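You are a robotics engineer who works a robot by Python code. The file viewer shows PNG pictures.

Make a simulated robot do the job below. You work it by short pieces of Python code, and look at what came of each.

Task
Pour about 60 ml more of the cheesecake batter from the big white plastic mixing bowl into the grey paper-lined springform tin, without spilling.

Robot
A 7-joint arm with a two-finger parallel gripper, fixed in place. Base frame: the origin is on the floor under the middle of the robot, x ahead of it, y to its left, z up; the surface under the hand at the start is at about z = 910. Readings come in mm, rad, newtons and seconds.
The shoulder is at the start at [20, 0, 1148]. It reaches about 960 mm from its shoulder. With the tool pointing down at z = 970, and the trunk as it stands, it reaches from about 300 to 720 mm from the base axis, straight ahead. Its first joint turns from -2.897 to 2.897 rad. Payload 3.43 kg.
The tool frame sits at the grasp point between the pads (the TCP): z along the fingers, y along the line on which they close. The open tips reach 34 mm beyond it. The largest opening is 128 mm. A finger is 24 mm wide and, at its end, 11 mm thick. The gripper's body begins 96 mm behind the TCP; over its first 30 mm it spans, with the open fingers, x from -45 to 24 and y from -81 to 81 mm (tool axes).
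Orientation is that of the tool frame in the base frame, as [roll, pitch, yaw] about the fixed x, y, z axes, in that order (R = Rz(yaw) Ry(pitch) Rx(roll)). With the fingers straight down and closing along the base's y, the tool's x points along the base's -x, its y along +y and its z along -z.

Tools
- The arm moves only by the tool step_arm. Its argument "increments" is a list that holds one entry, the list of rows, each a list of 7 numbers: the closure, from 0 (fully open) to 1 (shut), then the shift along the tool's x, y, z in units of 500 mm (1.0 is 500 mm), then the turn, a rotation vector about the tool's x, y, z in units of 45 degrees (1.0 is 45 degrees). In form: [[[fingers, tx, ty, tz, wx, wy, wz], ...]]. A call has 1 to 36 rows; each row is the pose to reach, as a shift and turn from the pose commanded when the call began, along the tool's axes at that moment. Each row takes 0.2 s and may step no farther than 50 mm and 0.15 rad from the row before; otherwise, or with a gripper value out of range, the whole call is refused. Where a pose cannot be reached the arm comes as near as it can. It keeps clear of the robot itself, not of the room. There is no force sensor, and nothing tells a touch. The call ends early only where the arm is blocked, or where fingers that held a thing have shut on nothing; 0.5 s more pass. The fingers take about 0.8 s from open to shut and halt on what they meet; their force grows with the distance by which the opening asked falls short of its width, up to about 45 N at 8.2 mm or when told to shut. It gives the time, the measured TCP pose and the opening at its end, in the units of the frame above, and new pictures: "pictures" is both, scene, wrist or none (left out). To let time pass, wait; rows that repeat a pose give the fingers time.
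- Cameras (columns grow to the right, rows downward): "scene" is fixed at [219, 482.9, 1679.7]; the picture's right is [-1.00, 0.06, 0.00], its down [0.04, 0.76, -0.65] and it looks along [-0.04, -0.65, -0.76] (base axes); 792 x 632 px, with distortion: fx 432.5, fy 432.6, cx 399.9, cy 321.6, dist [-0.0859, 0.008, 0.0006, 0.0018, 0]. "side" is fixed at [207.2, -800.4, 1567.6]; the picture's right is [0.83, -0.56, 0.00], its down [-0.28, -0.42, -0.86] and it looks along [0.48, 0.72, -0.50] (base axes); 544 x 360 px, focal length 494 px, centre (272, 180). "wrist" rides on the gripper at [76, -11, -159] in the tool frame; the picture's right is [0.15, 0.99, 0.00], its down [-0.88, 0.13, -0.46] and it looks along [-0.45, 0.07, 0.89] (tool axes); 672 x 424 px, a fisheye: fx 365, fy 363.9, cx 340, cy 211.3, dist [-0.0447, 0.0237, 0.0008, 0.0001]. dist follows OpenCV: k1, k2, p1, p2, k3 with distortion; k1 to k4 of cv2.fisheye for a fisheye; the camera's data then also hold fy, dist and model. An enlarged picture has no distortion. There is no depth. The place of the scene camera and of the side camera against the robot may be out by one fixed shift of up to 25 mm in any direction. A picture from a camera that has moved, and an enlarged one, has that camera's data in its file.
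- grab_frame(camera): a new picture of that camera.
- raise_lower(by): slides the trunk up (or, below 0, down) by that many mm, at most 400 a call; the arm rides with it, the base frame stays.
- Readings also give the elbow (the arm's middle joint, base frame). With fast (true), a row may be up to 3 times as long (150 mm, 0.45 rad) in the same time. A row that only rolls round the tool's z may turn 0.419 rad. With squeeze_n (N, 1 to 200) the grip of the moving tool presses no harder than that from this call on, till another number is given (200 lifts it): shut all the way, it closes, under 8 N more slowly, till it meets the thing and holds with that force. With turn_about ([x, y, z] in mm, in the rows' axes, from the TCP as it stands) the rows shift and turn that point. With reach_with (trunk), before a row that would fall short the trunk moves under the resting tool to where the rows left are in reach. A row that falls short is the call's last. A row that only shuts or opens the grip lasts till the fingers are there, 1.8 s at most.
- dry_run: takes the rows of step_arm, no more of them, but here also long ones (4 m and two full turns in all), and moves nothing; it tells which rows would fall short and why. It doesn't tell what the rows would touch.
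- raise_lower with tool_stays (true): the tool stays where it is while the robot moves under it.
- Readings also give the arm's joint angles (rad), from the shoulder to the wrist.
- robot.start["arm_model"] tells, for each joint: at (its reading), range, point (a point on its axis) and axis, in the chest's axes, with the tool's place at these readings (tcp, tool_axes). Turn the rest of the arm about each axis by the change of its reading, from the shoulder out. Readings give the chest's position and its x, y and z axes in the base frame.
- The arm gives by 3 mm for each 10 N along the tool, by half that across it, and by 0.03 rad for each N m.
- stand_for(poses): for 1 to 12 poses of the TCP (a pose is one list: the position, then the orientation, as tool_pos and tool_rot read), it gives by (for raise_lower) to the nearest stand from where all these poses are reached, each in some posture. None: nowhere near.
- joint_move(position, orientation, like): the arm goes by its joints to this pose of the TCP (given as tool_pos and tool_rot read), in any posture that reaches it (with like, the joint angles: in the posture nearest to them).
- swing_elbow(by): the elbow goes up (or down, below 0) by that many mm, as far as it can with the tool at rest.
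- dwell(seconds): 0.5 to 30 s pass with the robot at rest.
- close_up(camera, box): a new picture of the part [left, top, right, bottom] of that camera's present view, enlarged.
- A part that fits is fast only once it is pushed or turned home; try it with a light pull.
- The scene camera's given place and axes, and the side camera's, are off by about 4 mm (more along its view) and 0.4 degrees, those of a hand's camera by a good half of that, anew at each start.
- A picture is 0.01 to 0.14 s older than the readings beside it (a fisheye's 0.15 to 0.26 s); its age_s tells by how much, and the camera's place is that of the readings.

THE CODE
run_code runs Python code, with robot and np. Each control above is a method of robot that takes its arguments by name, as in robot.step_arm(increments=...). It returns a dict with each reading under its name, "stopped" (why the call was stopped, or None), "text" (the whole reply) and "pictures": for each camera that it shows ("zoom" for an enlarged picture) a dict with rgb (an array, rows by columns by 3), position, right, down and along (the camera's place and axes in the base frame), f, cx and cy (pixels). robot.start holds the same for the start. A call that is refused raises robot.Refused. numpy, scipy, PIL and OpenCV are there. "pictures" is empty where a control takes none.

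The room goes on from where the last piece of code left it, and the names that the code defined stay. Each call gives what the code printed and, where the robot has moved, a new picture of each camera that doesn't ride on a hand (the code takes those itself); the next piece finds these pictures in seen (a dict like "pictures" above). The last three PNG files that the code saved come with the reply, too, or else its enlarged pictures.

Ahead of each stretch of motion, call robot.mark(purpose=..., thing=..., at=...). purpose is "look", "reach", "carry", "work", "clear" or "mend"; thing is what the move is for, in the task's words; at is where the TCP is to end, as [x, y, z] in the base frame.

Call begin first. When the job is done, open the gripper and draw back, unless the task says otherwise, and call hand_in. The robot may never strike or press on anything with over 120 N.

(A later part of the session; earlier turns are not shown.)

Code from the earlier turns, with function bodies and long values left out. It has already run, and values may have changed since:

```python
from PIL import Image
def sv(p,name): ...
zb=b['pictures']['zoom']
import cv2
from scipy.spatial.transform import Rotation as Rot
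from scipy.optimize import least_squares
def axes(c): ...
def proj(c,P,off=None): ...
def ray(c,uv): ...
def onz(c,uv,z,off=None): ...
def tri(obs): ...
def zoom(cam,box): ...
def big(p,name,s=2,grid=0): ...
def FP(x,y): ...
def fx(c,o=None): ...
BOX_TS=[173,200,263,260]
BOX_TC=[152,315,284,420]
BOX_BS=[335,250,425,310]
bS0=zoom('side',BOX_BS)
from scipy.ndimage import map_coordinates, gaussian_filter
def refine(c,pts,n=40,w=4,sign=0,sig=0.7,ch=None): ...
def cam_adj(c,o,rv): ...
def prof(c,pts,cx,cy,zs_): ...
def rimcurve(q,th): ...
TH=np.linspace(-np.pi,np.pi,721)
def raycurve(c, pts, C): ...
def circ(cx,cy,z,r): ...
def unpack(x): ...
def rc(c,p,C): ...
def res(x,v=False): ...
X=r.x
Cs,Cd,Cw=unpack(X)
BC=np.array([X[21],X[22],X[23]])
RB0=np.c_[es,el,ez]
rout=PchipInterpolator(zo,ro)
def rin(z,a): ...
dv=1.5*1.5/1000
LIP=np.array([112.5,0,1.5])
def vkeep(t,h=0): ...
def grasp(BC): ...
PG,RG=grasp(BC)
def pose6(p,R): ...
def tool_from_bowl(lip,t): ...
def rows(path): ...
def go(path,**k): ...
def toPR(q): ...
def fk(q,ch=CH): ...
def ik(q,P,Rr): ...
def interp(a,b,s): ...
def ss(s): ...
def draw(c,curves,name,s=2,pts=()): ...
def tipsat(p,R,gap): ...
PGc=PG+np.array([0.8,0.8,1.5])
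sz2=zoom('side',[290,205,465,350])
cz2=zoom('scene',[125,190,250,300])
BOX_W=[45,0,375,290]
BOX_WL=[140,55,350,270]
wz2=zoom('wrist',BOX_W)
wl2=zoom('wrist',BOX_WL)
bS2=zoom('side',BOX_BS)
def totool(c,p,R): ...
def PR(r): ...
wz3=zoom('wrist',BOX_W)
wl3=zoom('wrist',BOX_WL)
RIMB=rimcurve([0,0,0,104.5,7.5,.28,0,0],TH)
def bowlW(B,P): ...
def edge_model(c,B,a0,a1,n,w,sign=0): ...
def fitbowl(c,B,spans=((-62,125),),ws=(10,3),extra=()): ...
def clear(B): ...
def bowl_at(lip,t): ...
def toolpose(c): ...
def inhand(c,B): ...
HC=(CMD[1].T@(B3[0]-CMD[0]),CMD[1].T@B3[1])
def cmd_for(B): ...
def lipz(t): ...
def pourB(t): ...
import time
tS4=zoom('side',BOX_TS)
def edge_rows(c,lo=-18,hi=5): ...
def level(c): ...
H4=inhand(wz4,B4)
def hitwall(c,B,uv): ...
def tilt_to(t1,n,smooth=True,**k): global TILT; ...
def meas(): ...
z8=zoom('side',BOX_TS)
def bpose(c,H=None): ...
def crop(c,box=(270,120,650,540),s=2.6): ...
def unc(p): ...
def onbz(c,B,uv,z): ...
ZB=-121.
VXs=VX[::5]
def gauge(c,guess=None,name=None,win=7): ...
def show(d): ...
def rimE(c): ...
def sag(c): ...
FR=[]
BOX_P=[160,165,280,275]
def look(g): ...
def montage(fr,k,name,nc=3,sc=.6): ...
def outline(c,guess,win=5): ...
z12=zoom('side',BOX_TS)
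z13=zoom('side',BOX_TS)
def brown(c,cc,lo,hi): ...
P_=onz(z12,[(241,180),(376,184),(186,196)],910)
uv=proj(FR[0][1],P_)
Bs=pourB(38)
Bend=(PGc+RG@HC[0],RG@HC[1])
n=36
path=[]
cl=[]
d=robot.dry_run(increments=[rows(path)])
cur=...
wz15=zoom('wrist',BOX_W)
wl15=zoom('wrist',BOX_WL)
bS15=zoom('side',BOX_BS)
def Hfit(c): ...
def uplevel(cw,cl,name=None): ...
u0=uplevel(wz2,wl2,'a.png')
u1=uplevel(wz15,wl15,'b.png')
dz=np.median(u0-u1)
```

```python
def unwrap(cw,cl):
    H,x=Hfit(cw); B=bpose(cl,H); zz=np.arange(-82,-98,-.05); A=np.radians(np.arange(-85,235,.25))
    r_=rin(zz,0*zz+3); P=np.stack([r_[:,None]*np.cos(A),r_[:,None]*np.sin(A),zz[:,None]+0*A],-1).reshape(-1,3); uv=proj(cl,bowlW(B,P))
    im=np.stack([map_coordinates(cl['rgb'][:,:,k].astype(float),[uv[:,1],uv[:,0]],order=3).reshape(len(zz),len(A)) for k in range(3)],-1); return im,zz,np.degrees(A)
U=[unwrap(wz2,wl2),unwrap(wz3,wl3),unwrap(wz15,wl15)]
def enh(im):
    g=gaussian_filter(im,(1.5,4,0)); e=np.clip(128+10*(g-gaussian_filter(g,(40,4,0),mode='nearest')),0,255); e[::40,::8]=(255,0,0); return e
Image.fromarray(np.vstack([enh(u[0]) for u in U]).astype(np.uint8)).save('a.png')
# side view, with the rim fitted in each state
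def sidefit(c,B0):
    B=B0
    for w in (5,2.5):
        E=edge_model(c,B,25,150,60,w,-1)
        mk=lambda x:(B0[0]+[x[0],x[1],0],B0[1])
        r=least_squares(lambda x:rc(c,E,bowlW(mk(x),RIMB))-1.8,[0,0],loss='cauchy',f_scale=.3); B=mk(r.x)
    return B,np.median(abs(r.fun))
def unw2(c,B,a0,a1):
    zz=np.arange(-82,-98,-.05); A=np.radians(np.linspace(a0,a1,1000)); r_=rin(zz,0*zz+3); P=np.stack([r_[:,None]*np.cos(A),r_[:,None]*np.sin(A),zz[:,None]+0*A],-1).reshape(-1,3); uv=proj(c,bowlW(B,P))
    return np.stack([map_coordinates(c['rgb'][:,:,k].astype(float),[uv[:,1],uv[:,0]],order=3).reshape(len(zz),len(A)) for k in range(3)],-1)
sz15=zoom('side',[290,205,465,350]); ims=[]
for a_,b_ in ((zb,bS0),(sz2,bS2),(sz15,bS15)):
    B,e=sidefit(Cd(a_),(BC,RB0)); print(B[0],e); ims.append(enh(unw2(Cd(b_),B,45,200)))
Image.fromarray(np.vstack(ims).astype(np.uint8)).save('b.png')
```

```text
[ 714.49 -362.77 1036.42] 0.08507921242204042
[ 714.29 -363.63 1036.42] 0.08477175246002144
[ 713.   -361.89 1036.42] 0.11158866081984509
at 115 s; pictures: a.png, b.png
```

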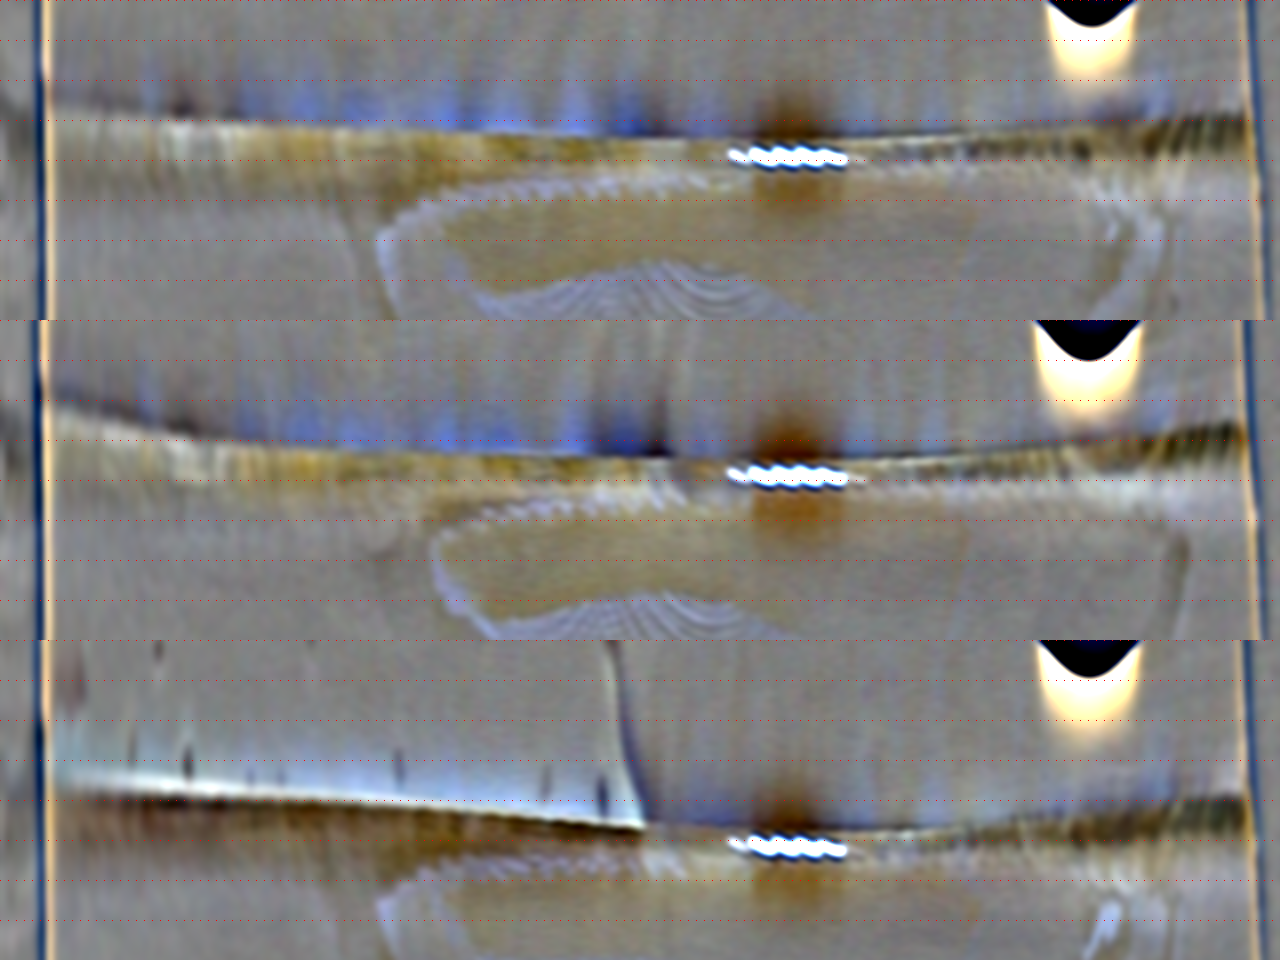

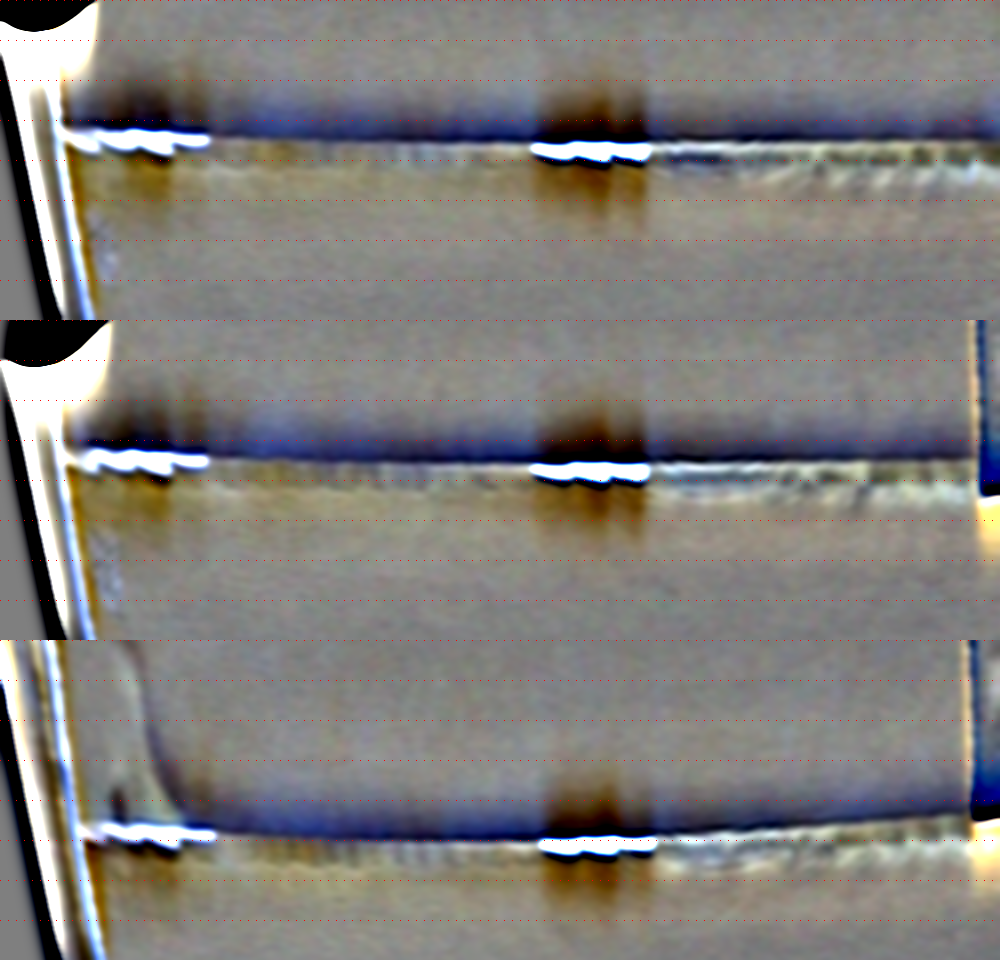

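```python
cz15=zoom('scene',[125,190,250,300])
# dense alignment of the bowl between the two states, by edges of rim, outline and smear
def samp(c,P,sig=1.0):
    uv=proj(c,P); im=c.setdefault('_g',gaussian_filter(c['rgb'].astype(float),(sig,sig,0))); return np.stack([map_coordinates(im[:,:,k],[uv[:,1],uv[:,0]],order=1,mode='nearest') for k in range(3)],-1)
def normals(uv):
    D=np.gradient(uv,axis=0); D/=np.linalg.norm(D,axis=1)[:,None]; return np.c_[-D[:,1],D[:,0]]
def edgeoff(c,uv,N,w,sign,ch=(1/3,1/3,1/3)):
    g=gaussian_filter(c['rgb'].astype(float)@np.array(ch),.8); s=np.arange(-w,w,.05); out=[]
    for p,n_ in zip(uv,N):
        t_=np.array([n_[1],-n_[0]]); v=np.mean([map_coordinates(g,[p[1]+s*n_[1]+k*t_[1],p[0]+s*n_[0]+k*t_[0]],order=3,prefilter=False) for k in (-2,-1,0,1,2)],0); out.append(s[np.argmax(sign*np.gradient(v))])
    return np.array(out)
def silpts(c,B,side):
    o=B[1].T@(np.array(c['position'])-B[0]); z=np.arange(-116,-25,2.); r_=rout(z); dr=rout.derivative()(z); D=np.hypot(*o[:2]); cs=(r_+dr*(o[2]-z))/D; m=np.abs(cs)<1; a=np.arctan2(o[1],o[0])+side*np.arccos(cs[m])
    P=np.c_[r_[m]*np.cos(a),r_[m]*np.sin(a),z[m]]; return P
Bn=(BC,RB0); items=[]
def add(c0,c1,P,w,B0=Bn):
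    W=bowlW(B0,P); u0=proj(c0,W); u1=proj(c1,W); N=normals(u0); cen=proj(c0,bowlW(B0,np.array([[0,0,-40.]])))[0]
    if np.mean(((u0-cen)*N).sum(1))<0: N=-N
    items.append((c1,P,B0,u1,N,edgeoff(c1,u1,N,w+3,-1)-edgeoff(c0,u0,N,w,-1)))
def rimP(a,b): return rimcurve([0,0,0,106.3,7.5,.28,0,0],np.radians(np.arange(a,b,1.5)))
def ringP(a,b,z,r_): t=np.radians(np.arange(a,b,2.)); return np.c_[r_*np.cos(t),r_*np.sin(t),z+0*t]
add(Cd(sz2),Cd(sz15),rimP(25,150),4); add(Cs(cz2),Cs(cz15),rimP(35,152),5)
add(Cd(sz2),Cd(sz15),ringP(-85,15,-116,66.2),4); add(Cs(cz2),Cs(cz15),ringP(170,265,-116,66.2),5)
add(Cd(sz2),Cd(sz15),silpts(Cd(sz2),Bn,1)[:36],4); add(Cd(sz2),Cd(sz15),silpts(Cd(sz2),Bn,-1)[:20],4)
add(Cs(cz2),Cs(cz15),silpts(Cs(cz2),Bn,1)[:22],5); add(Cs(cz2),Cs(cz15),silpts(Cs(cz2),Bn,-1)[:22],5)
def fit(its):
    def f(x):
        out=[]
        for c1,P,B0,u1,N,d in its:
            B=(B0[0]+x[:3],B0[1]@Rot.from_rotvec(x[3:]/57.3).as_matrix()); out.append(((proj(c1,bowlW(B,P))-u1)*N).sum(1)-d)
        return np.r_[np.concatenate(out),x[5]]
    r=least_squares(f,np.zeros(6),loss='soft_l1',f_scale=.3); r=least_squares(f,r.x,loss='cauchy',f_scale=.2); return r.x,np.median(abs(r.fun))
dx,e=fit(items); print(dx,e)
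Bm=(BC+dx[:3],RB0@Rot.from_rotvec(dx[3:]/57.3).as_matrix())
ims=[enh(unw2(Cd(bS2),Bn,45,200)),enh(unw2(Cd(bS15),Bm,45,200)),enh(unw2(Cs(cz2),Bn,-15,120)),enh(unw2(Cs(cz15),Bm,-15,120))]
Image.fromarray(np.vstack(ims).astype(np.uint8)).save('a.png')
# wrist: circle fit with free centre
def circfit(cw,cl,spans):
    H,x=Hfit(cw); B=bpose(cl,H); q=np.array([0,0,-89.5]); A=np.radians(np.concatenate([np.arange(a,b,1.) for a,b in spans]))
    mk=lambda q:bowlW(B,np.c_[q[0]+rin(q[2],3)*np.cos(A),q[1]+rin(q[2],3)*np.sin(A),q[2]+0*A])
    for w in (9,3):
        uv=proj(cl,mk(q)); N=uv-proj(cl,bowlW(B,np.array([[0,0,q[2]]])))[0]; N/=np.linalg.norm(N,axis=1)[:,None]
        d=edgeoff(cl,uv,N,w,1,ch=(-.6,0,1)); r=least_squares(lambda k:((proj(cl,mk(k))-uv)*N).sum(1)-d,q,loss='soft_l1',f_scale=.3); q=r.x
    return q,np.median(abs(r.fun))
for cw_,cl_ in ((wz2,wl2),(wz3,wl3),(wz15,wl15)): print(circfit(cw_,cl_,[(-70,100),(130,222)]))
```

```text
[-0.97  1.95  0.5  -0.51  0.01 -0.  ] 0.08557707408340232
(array([ -0.03,  -0.63, -88.36]), np.float64(0.4710205528519961))
(array([ -0.18,  -0.67, -88.21]), np.float64(0.4778143023134075))
(array([  0.25,  -0.6 , -90.61]), np.float64(0.7701062901526041))
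at 115 s; pictures: a.png
```

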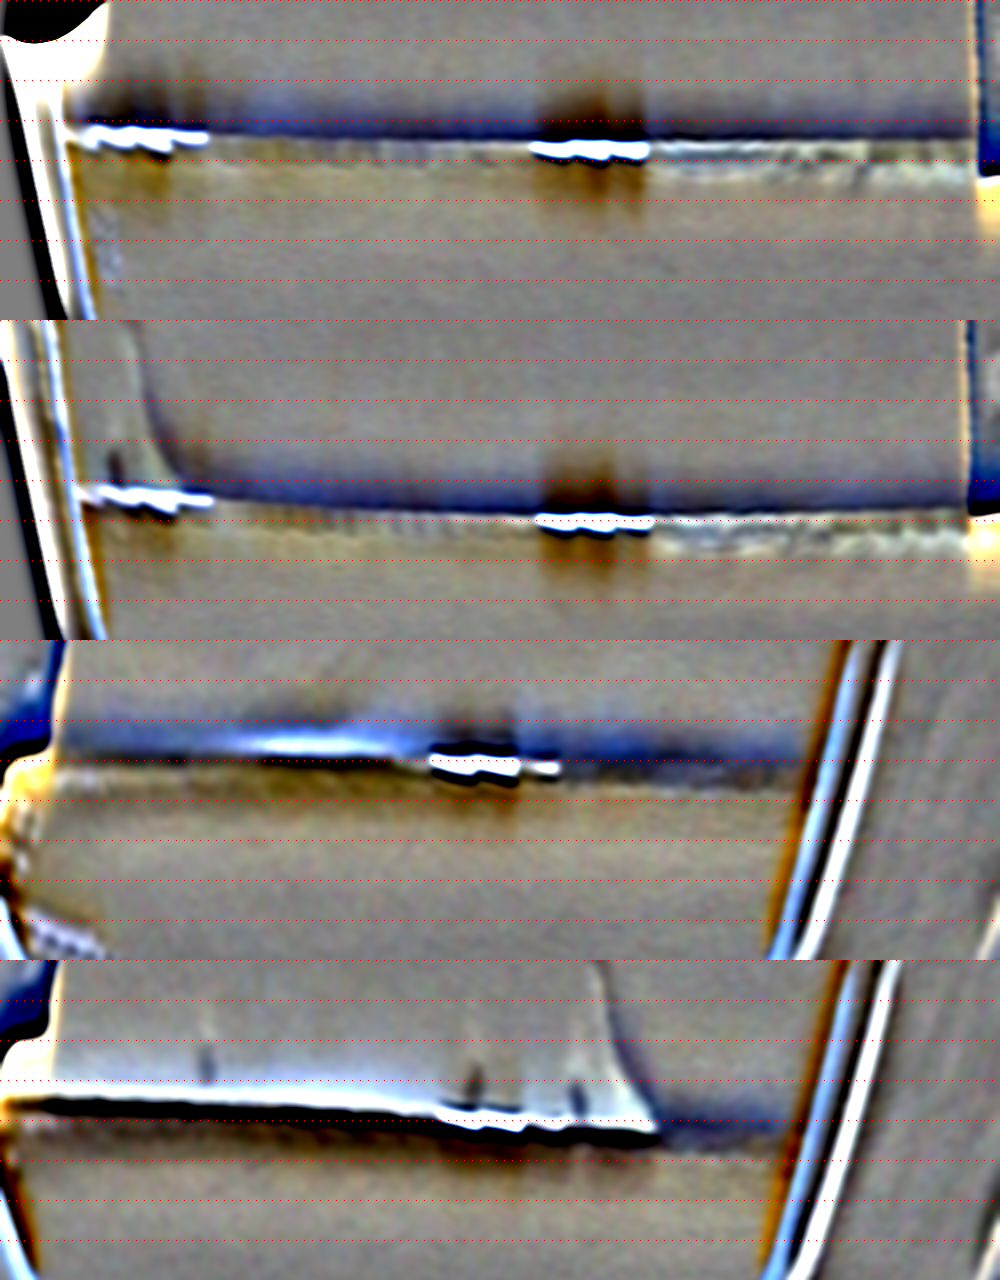

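```python
retpath=list(path)
fwd=retpath[::-1][1:]+[(*cmd_for(pourB(38)),1.)]
d=robot.dry_run(increments=[rows(fwd)]); print(d['text'])
robot.mark(purpose='mend',thing='big white plastic mixing bowl, back over the tin for the missing batter',at=fwd[-1][0].round(1).tolist())
r=go(fwd); TILT=38; print(r['t'],r['tool_pos'],r['finger_gap'])
time.sleep(1.0); w=zoom('wrist',BOX_W)
for g in (350,400,450): print(show(gauge(w,g,'a.png')))
big(zoom('side',[130,100,330,290]),'b.png')
```

```text
every row is in reach
122.9 [481.3, 62.2, 1130.0] 5.1
V=468.2 Vw=463.3 Vb=453.4 h=-12.16 sl=-0.03 tilt=38.61
V=482.2 Vw=481.0 Vb=489.0 h=-11.52 sl=-0.3 tilt=38.61
V=484.0 Vw=489.6 Vb=489.6 h=-11.41 sl=-0.18 tilt=38.61
at 123 s; pictures: scene, side, a.png, b.png
```

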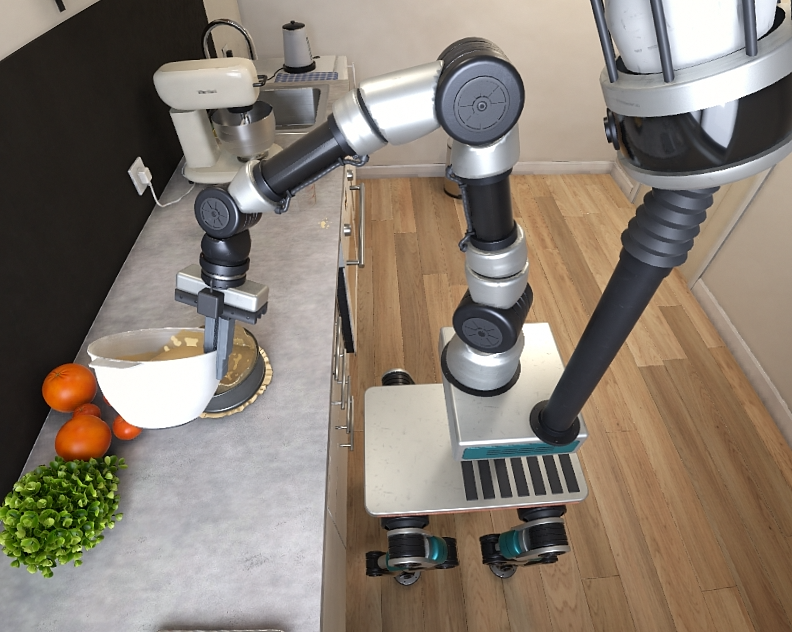

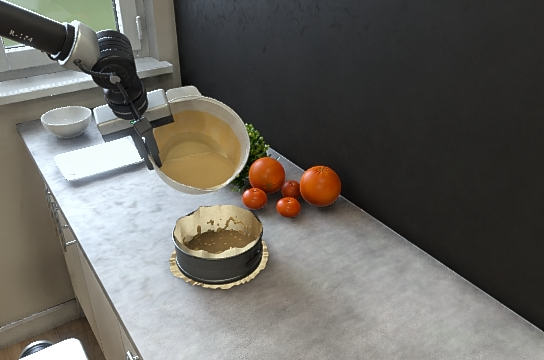

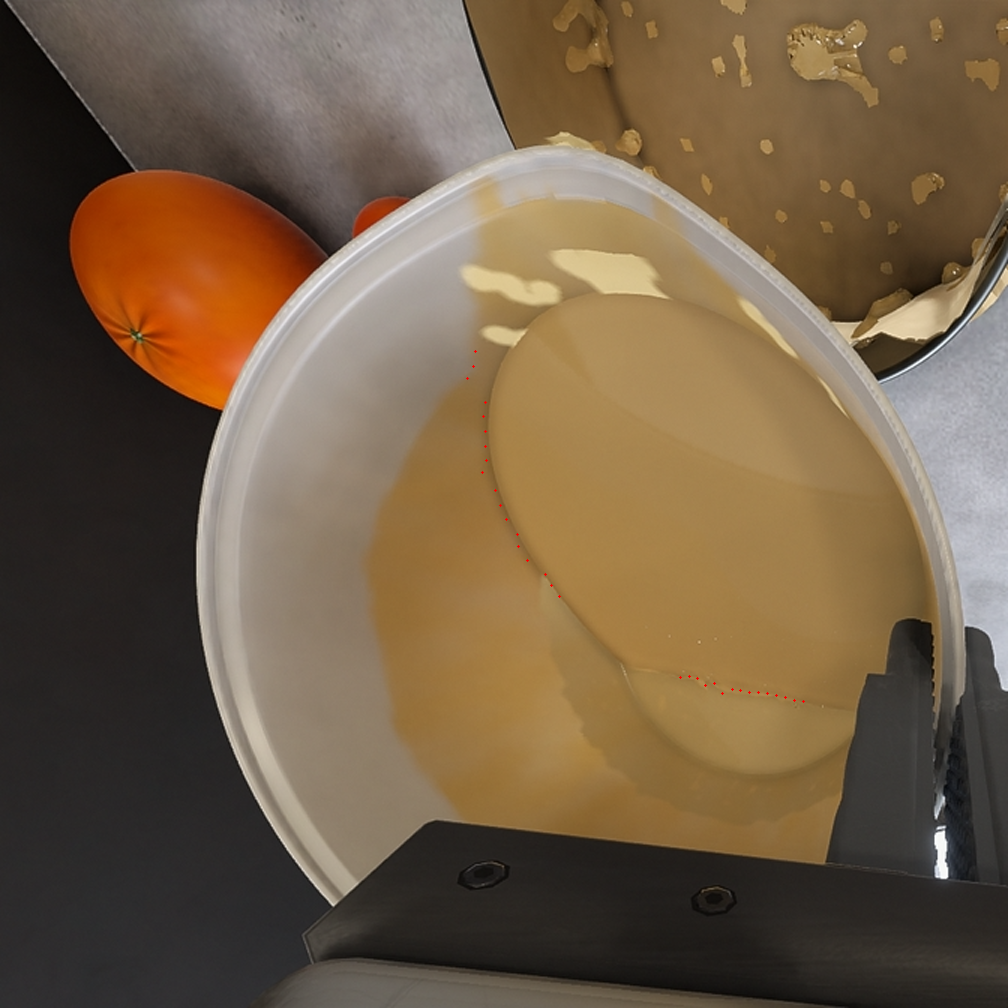

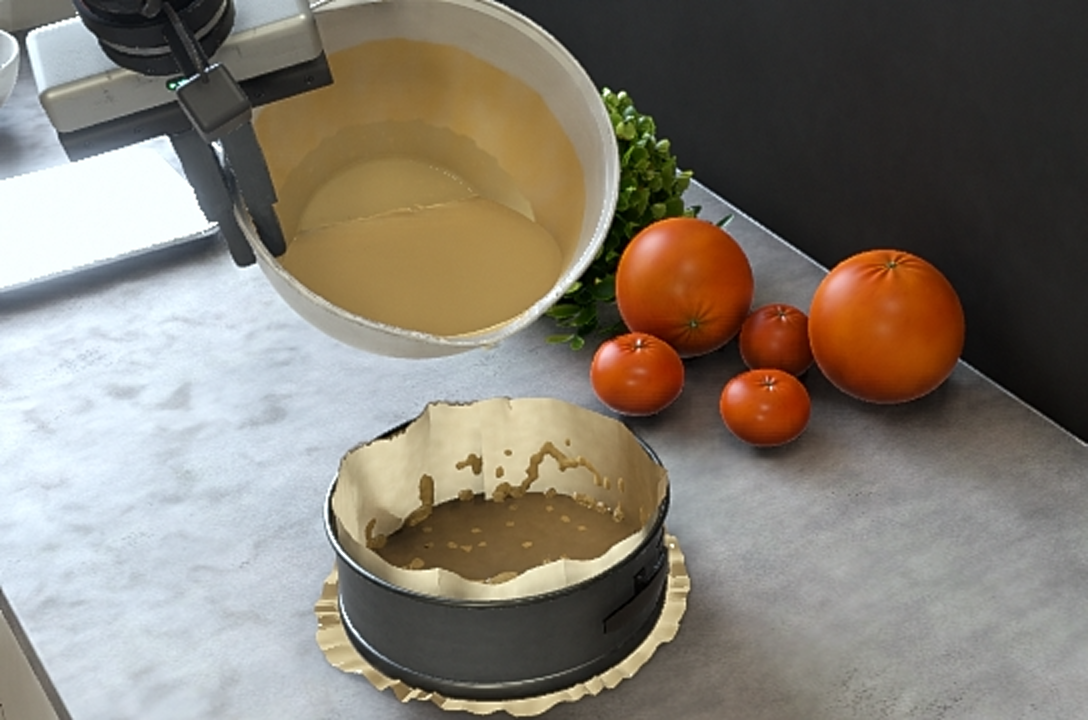

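```python
wcalm38=w
robot.mark(purpose='work',thing='cheesecake batter from the mixing bowl into the springform tin',at=cmd_for(pourB(51))[0].round(1).tolist())
n3=len(FR); r=tilt_to(47,9); print(r['t']); g_=440
for i in range(3):
    d=look(g_); g_=float(np.clip(d['V'],330,500)); print(show(d)); time.sleep(.1)
gauge(FR[-1][0],g_,'a.png'); montage(FR[n3:],1,'b.png',3,.8)
```

```text
125.0
V=474.3 Vw=481.4 Vb=483.8 h=4.42 sl=-0.31 tilt=47.5
V=474.2 Vw=483.2 Vb=485.4 h=4.47 sl=-0.37 tilt=47.53
V=474.4 Vw=486.3 Vb=483.0 h=4.47 sl=-0.32 tilt=47.53
at 126 s; pictures: scene, side, a.png, b.png
```

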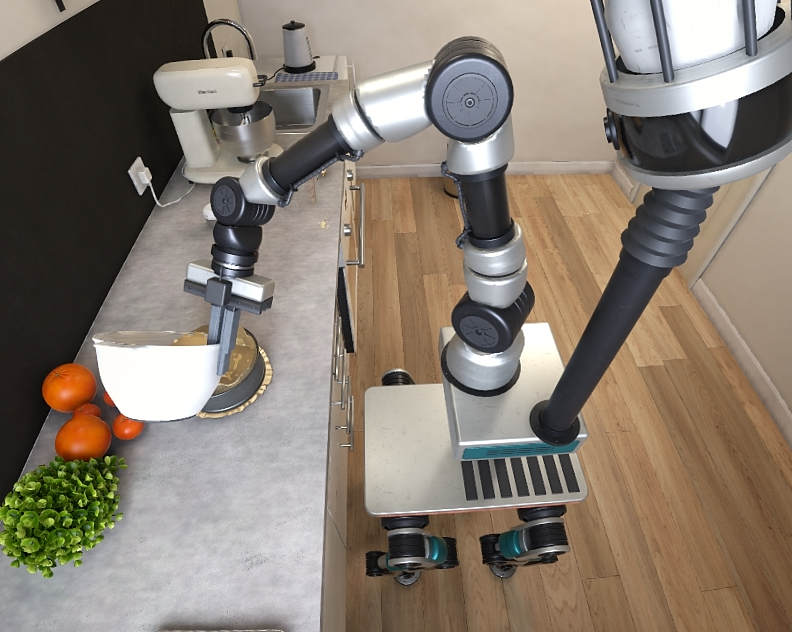

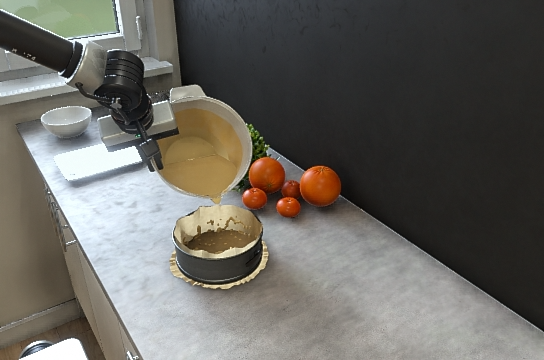

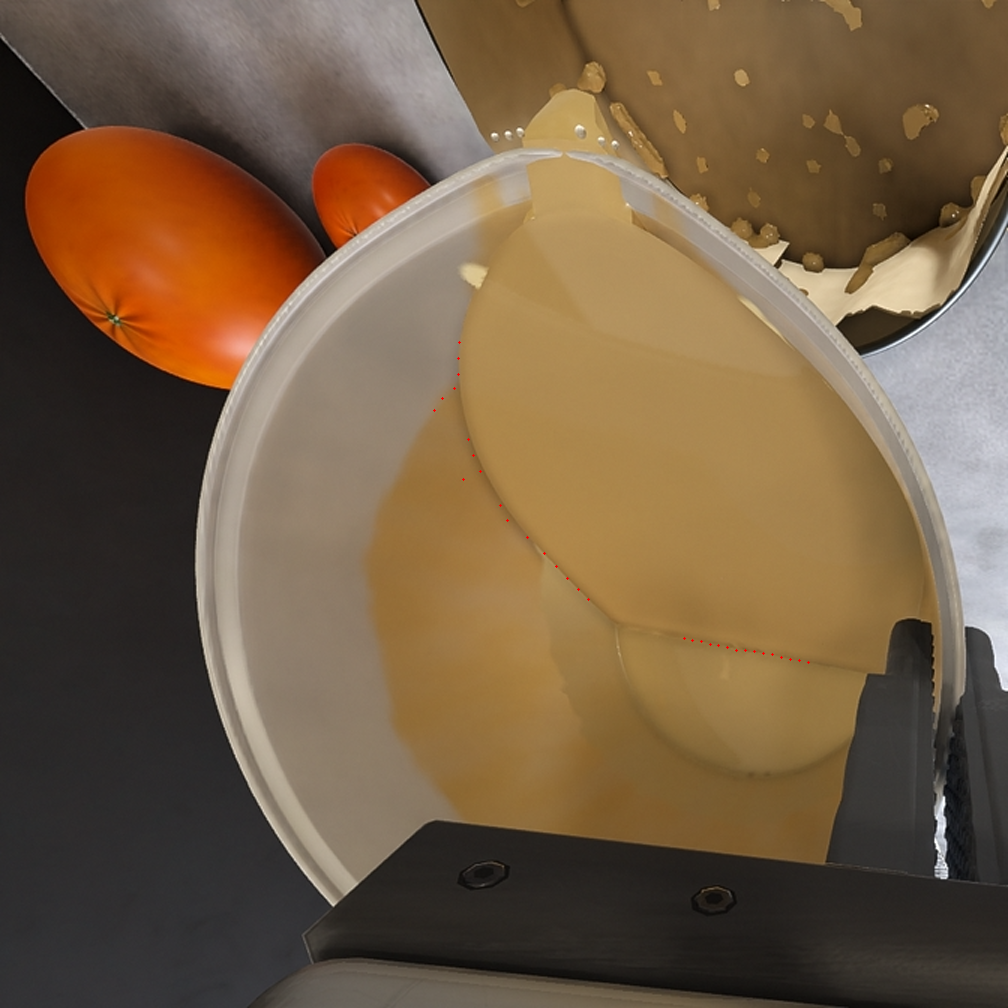

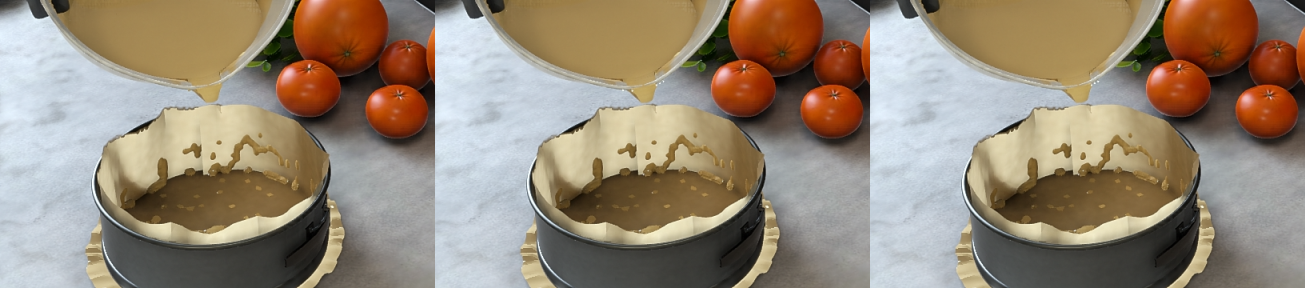

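```python
def fine(c,guess,win=2.5,name=None):
    B=bpose(c); up=B[1][2]; im=cv2.GaussianBlur(c['rgb'].astype(np.float32),(0,0),.8); feat=im[:,:,0]
    hs=np.sort((VXs-LIP)@up); h0=hs[int(guess/dv/5)]; hh=h0+np.arange(-win,win,.04); pts=[]
    for a in np.radians(np.arange(24,84,1.5)):
        z=np.linspace(-121,-8,80); r_=rin(z,a); M=np.c_[r_*np.cos(a),r_*np.sin(a),z]; h=(M-LIP)@up; pts.append(np.c_[[np.interp(hh,h,M[:,k]) for k in range(3)]].T)
    for y in np.linspace(-40,42,40):
        x=(hh+LIP@up-y*up[1]-ZB*up[2])/up[0]; pts.append(np.c_[x,np.full(len(x),y),np.full(len(x),ZB)])
    pts=np.array(pts); uv=proj(c,bowlW(B,pts.reshape(-1,3))); v=map_coordinates(feat,[uv[:,1],uv[:,0]],order=1).reshape(len(pts),-1); k=np.argmin(np.gradient(gaussian_filter(v,(0,6)),axis=1),1)
    V=np.searchsorted(hs,hh[k])*dv*5
    if name: draw(c,[(bowlW(B,pts[np.arange(len(k)),k]),(255,0,0))],name,1.5)
    tm=lambda a:float(np.sort(a)[10:-10].mean())
    return round(tm(V[:40]),1),round(tm(V[40:]),1),round(float(np.degrees(np.arccos(up[2]))),2)
w=zoom('wrist',BOX_W); s=zoom('side',BOX_P)
ref=[fine(f[0],475) for f in FR[n3:n3+3]]; now=fine(w,470,name='a.png'); print(fine(wcalm38,475),ref,now); big(s,'b.png')
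if np.mean(ref,0)[:2].mean()-np.mean(now[:2])>15: print(tilt_to(38,7)['t'])
```

```text
(457.1, 491.4, 38.61) [(464.7, 455.9, 47.5), (464.9, 457.1, 47.53), (464.9, 456.2, 47.53)] (464.1, 455.1, 47.53)
at 128 s; pictures: a.png, b.png
```

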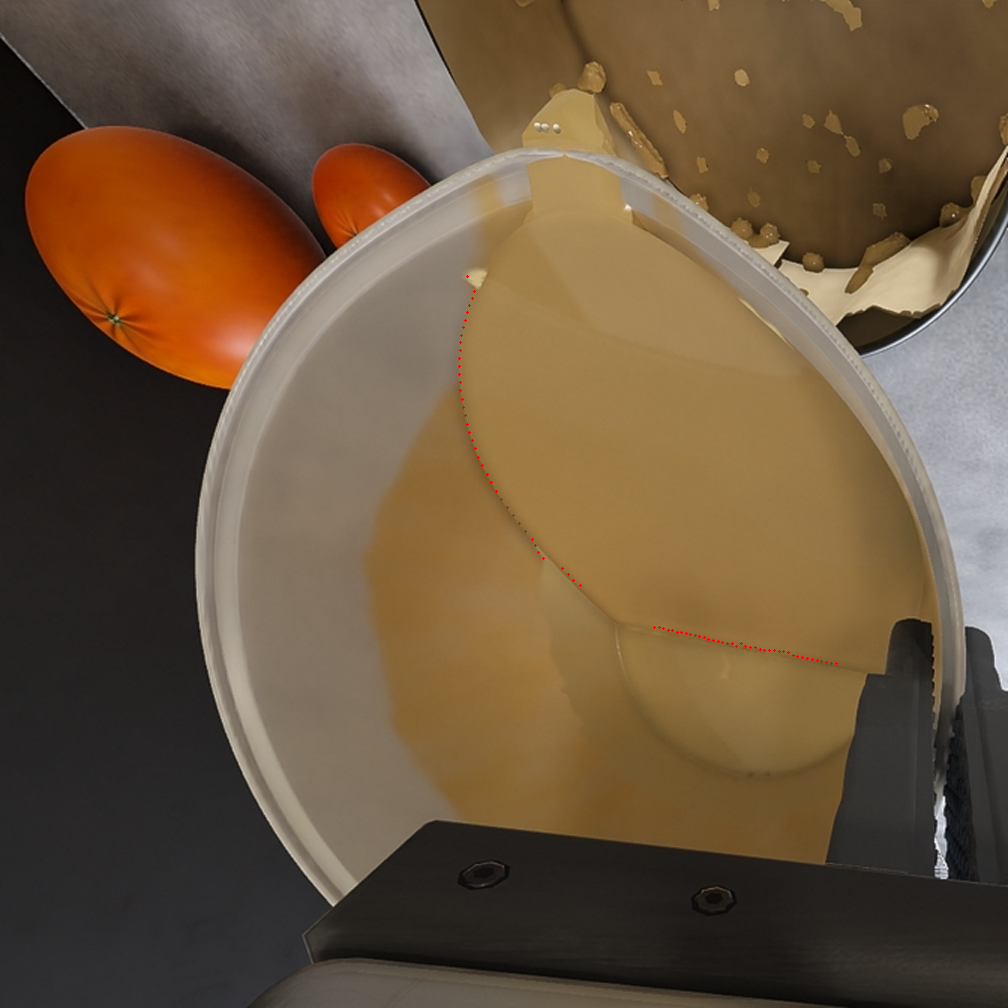

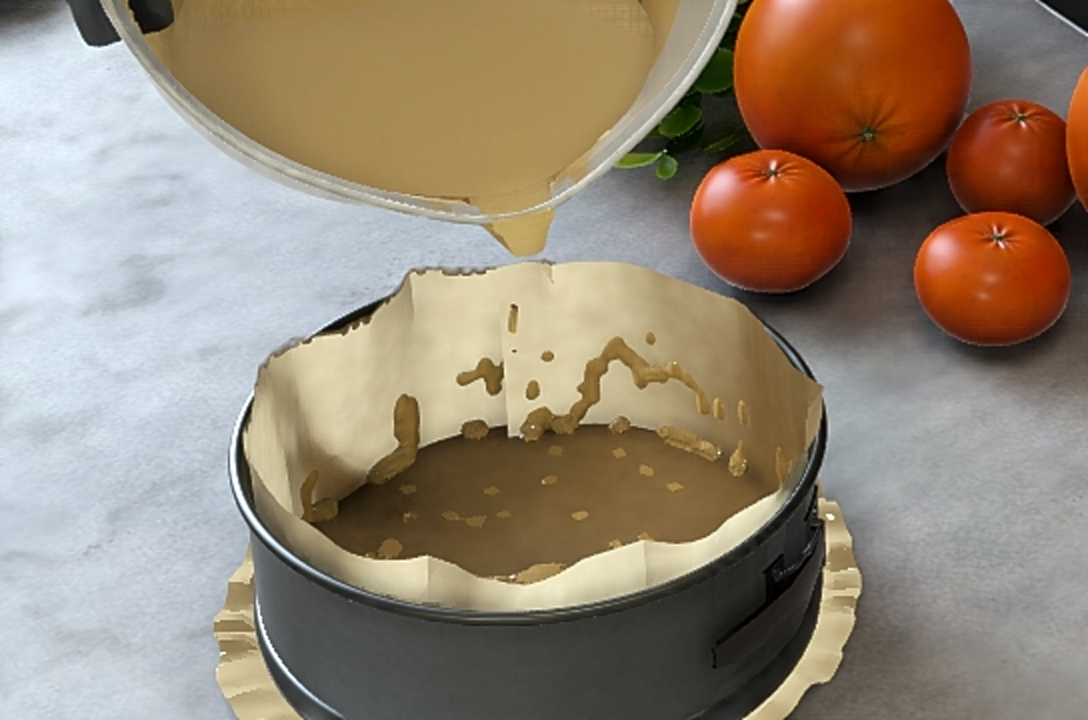

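```python
n4=len(FR); r=tilt_to(49,4); print(r['t']); g_=462; H_=[]
for i in range(40):
    w=zoom('wrist',BOX_W); a,b,t=fine(w,g_,3); s=zoom('side',BOX_P); FR.append((w,s,dict(V=a),TILT))
    gone=.65*(464.9+.8*(t-47.53)-a)+.35*(456.5-b); H_.append(gone); g_=float(np.clip(462-gone,425,470))
    rate=(H_[-1]-H_[-4])/3 if len(H_)>=4 else (H_[-1]-H_[0])/max(1,len(H_)-1)
    print(i,a,b,t,round(gone,1),round(rate,2))
    if (i>=1 and gone+2.5*max(rate,0)>=18) or abs(gone)>25: break
    if i in (8,18,28) and rate<.5 and gone<12: tilt_to(TILT+1,2)
    time.sleep(.1)
r=tilt_to(38,7); print('back',r['t'])
for i in range(3):
    time.sleep(.5); w=zoom('wrist',BOX_W); s=zoom('side',BOX_P); FR.append((w,s,dict(V=0),TILT)); print(fine(w,445,3))
fr=FR[n4:]; idx=np.unique(np.linspace(0,len(fr)-1,12).round().astype(int)); print(idx)
montage([fr[i] for i in idx],0,'a.png',4,.5); montage([fr[i] for i in idx],1,'b.png',3,.8)
```

```text
131.9
0 465.7 442.9 49.65 5.3 0.0
1 463.1 442.7 49.64 7.1 1.75
2 460.0 437.6 49.64 10.9 2.78
3 457.6 432.1 49.64 14.4 3.01
back 134.8
(452.2, 399.8, 38.55)
(452.3, 398.9, 38.55)
(452.2, 399.8, 38.55)
[0 1 2 3 4 5 6]
at 136 s; pictures: scene, side, a.png, b.png
```

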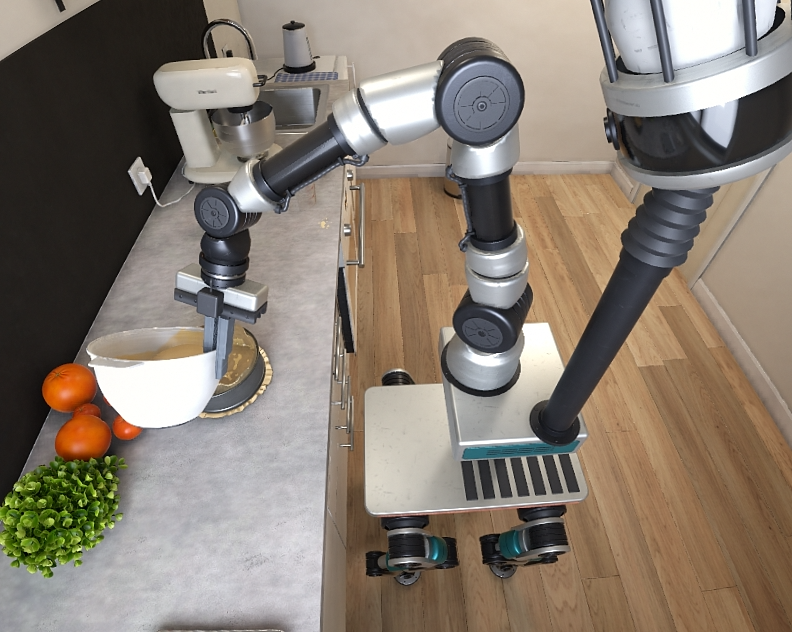

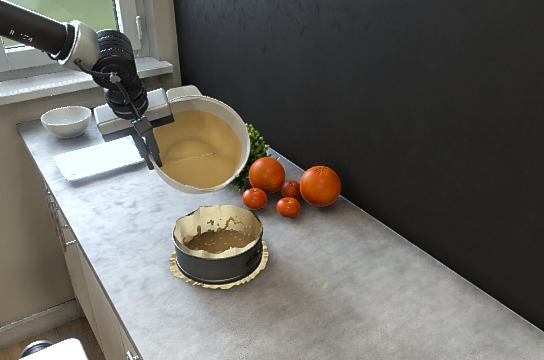

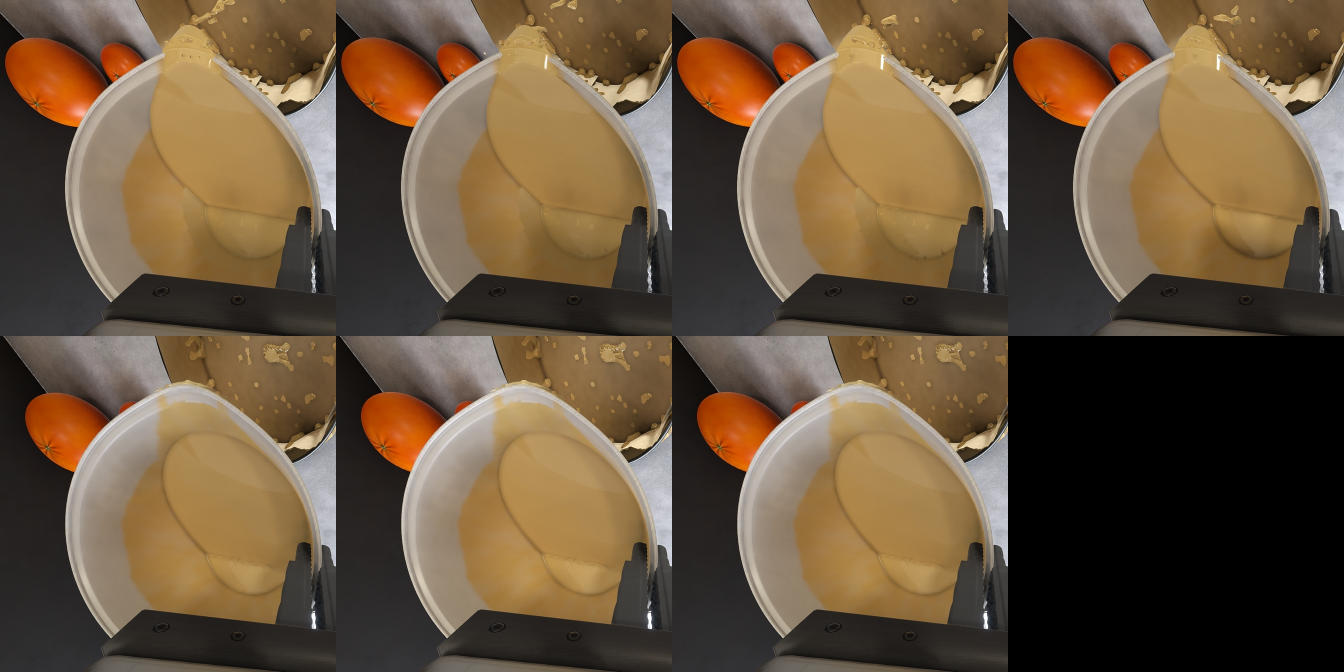

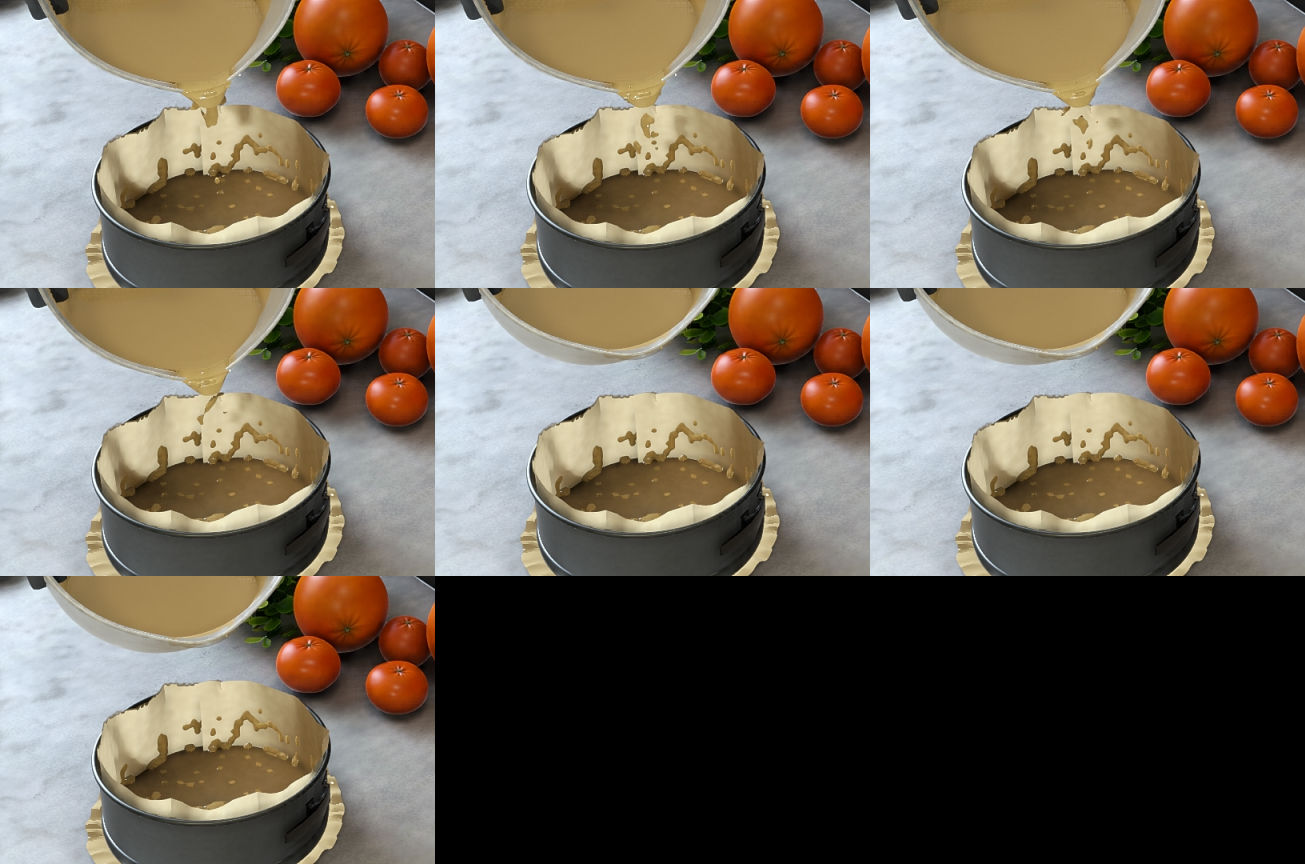

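```python
w16=zoom('wrist',BOX_W)
def unw3(c,Vlo=380,Vhi=540):
    H,x=Hfit(c); B=bpose(c,H); up=B[1][2]; hs=np.sort((VXs-LIP)@up); VV=np.arange(Vhi,Vlo,-1.); hh=hs[(VV/dv/5).astype(int)]; pts=[]
    print(x.round(2),np.degrees(Rot.from_matrix(RB0.T@B[1]).as_rotvec()))
    for a in np.radians(np.arange(-90,115,.25)):
        z=np.linspace(-121,-8,120); r_=rin(z,a); M=np.c_[r_*np.cos(a),r_*np.sin(a),z]; h=(M-LIP)@up; pts.append(np.c_[[np.interp(hh,h,M[:,k]) for k in range(3)]].T)
    for y in np.linspace(50,-50,300):
        x=(hh+LIP@up-y*up[1]-ZB*up[2])/up[0]; pts.append(np.c_[x,np.full(len(x),y),np.full(len(x),ZB)])
    pts=np.array(pts); uv=proj(c,bowlW(B,pts.reshape(-1,3)))
    im=np.stack([map_coordinates(c['rgb'][:,:,k].astype(float),[uv[:,1],uv[:,0]],order=3).reshape(len(pts),-1).T for k in range(3)],-1)
    e=np.clip(128+4*(im-gaussian_filter(im,(60,4,0),mode='nearest')),0,255); e[::20,::8]=(255,0,0); e[0]=(0,0,255); return e
Image.fromarray(np.vstack([unw3(c) for c in (wcalm38,w16,FR[n3+1][0],FR[n4][0],FR[n4+2][0],FR[n4+3][0])]).astype(np.uint8)).save('a.png')
Image.fromarray(np.hstack([crop(wcalm38,s=1.8),crop(w16,s=1.8)])).save('b.png')
```

```text
[-0.02  0.08  0.14 -0.24 -0.13  0.2 ] [ 0.34 38.57 -0.55]
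[ 0.01  0.05  0.18 -0.18 -0.23  0.38] [ 0.48 38.54 -0.73]
[ 0.03  0.17  0.34 -0.49 -0.    0.22] [ 0.23 47.43 -1.11]
[ 0.14  0.18  0.03 -0.04  0.16  0.17] [ 0.6  49.47 -0.72]
[ 0.14  0.18  0.04 -0.05  0.18  0.18] [ 0.62 49.46 -0.73]
[ 0.14  0.19  0.04 -0.05  0.18  0.16] [ 0.62 49.46 -0.72]
at 136 s; pictures: a.png, b.png
```

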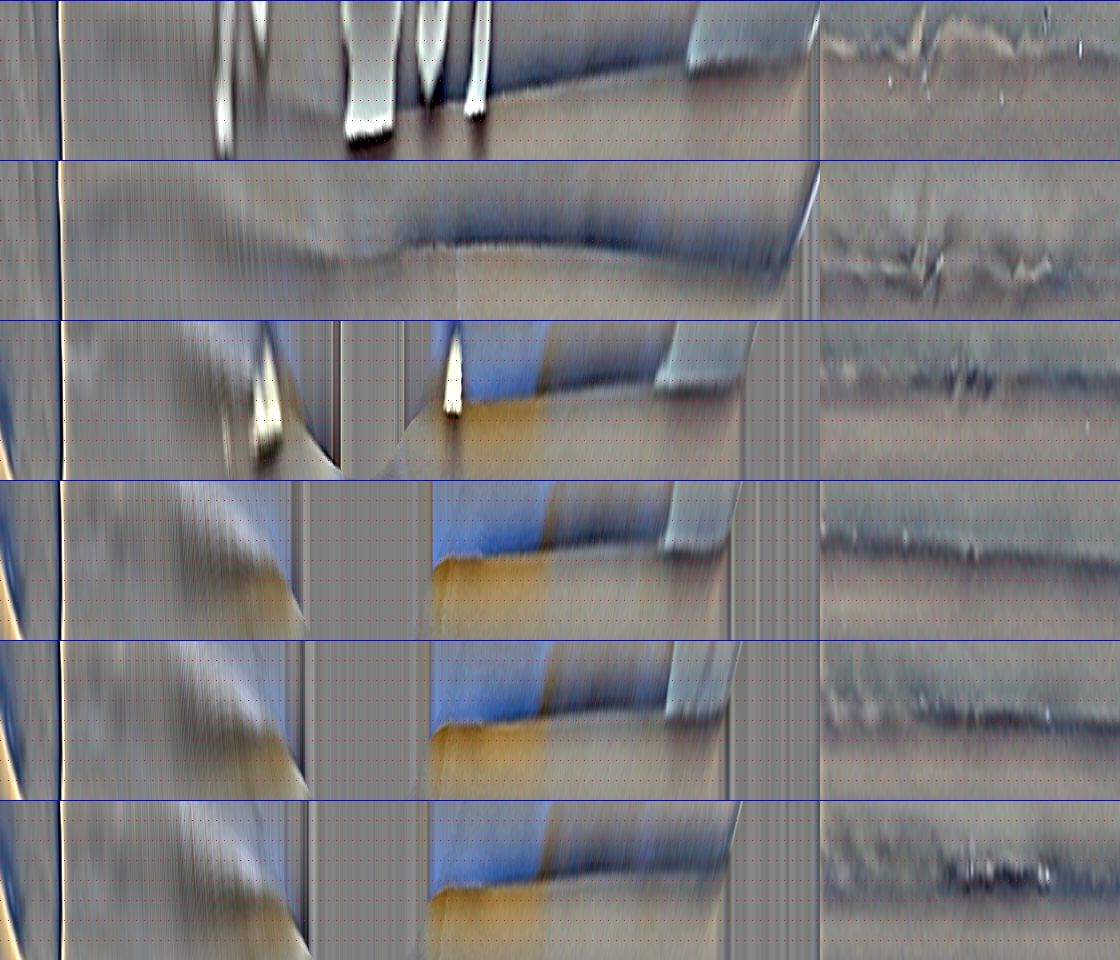

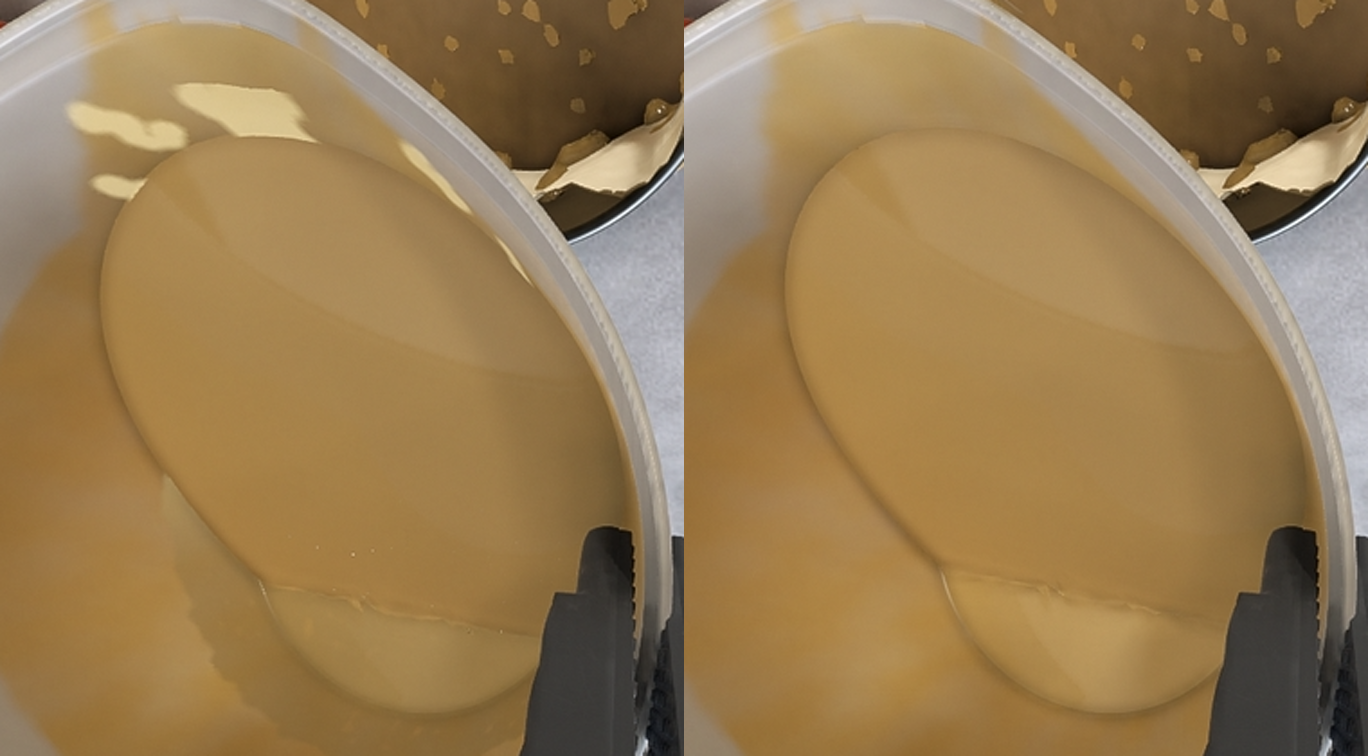

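```python
rp=[(P+np.array([0,0,-.8])*ss((i-24)/11),Rr,g) for i,(P,Rr,g) in enumerate(retpath)]
robot.mark(purpose='carry',thing='big white plastic mixing bowl',at=rp[-1][0].round(1).tolist())
r=go(rp); print(r['text'])
time.sleep(.5); wz17=zoom('wrist',BOX_W); wl17=zoom('wrist',BOX_WL)
q,e=circfit(wz17,wl17,[(-70,100),(130,222)]); dz=-88.3-q[2]; print(q,e,dz,dz*np.pi*(79.2-.3*dz)**2/1000)
Image.fromarray(np.vstack([enh(U[0][0]),enh(unwrap(wz17,wl17)[0])]).astype(np.uint8)).save('a.png')
draw(Cd(zoom('side',[290,205,465,350])),cur,'b.png'); big(zoom('scene',[100,200,340,450]),'c.png',1.3)
```

```text
t: 143.3
tool_pos: [617.1, -348.4, 1022.8]
tool_rot: [-2.925, -0.256, -1.777]
finger_gap: 4.8
joint angles: [0.606, 0.831, 0.262, 1.164, -0.478, 0.935, -1.6]
elbow: [261.9, -156.5, 1365.7]
joints allow a turn about the tool's z of: [5.236, -1.571]
trunk travel left (down, up): [-211.0, 113.0]
chest position: [-0.9, -0.0, 1148.3]
chest axes: [[1.0, 0.0, -0.0001], [0.0, 1.0, 0.0], [0.0001, 0.0, 1.0]]
[  1.94  -0.04 -89.04] 1.1971413945643867 0.7397647960854528 14.496280113704156
at 144 s; pictures: scene, side, a.png, b.png, c.png
```

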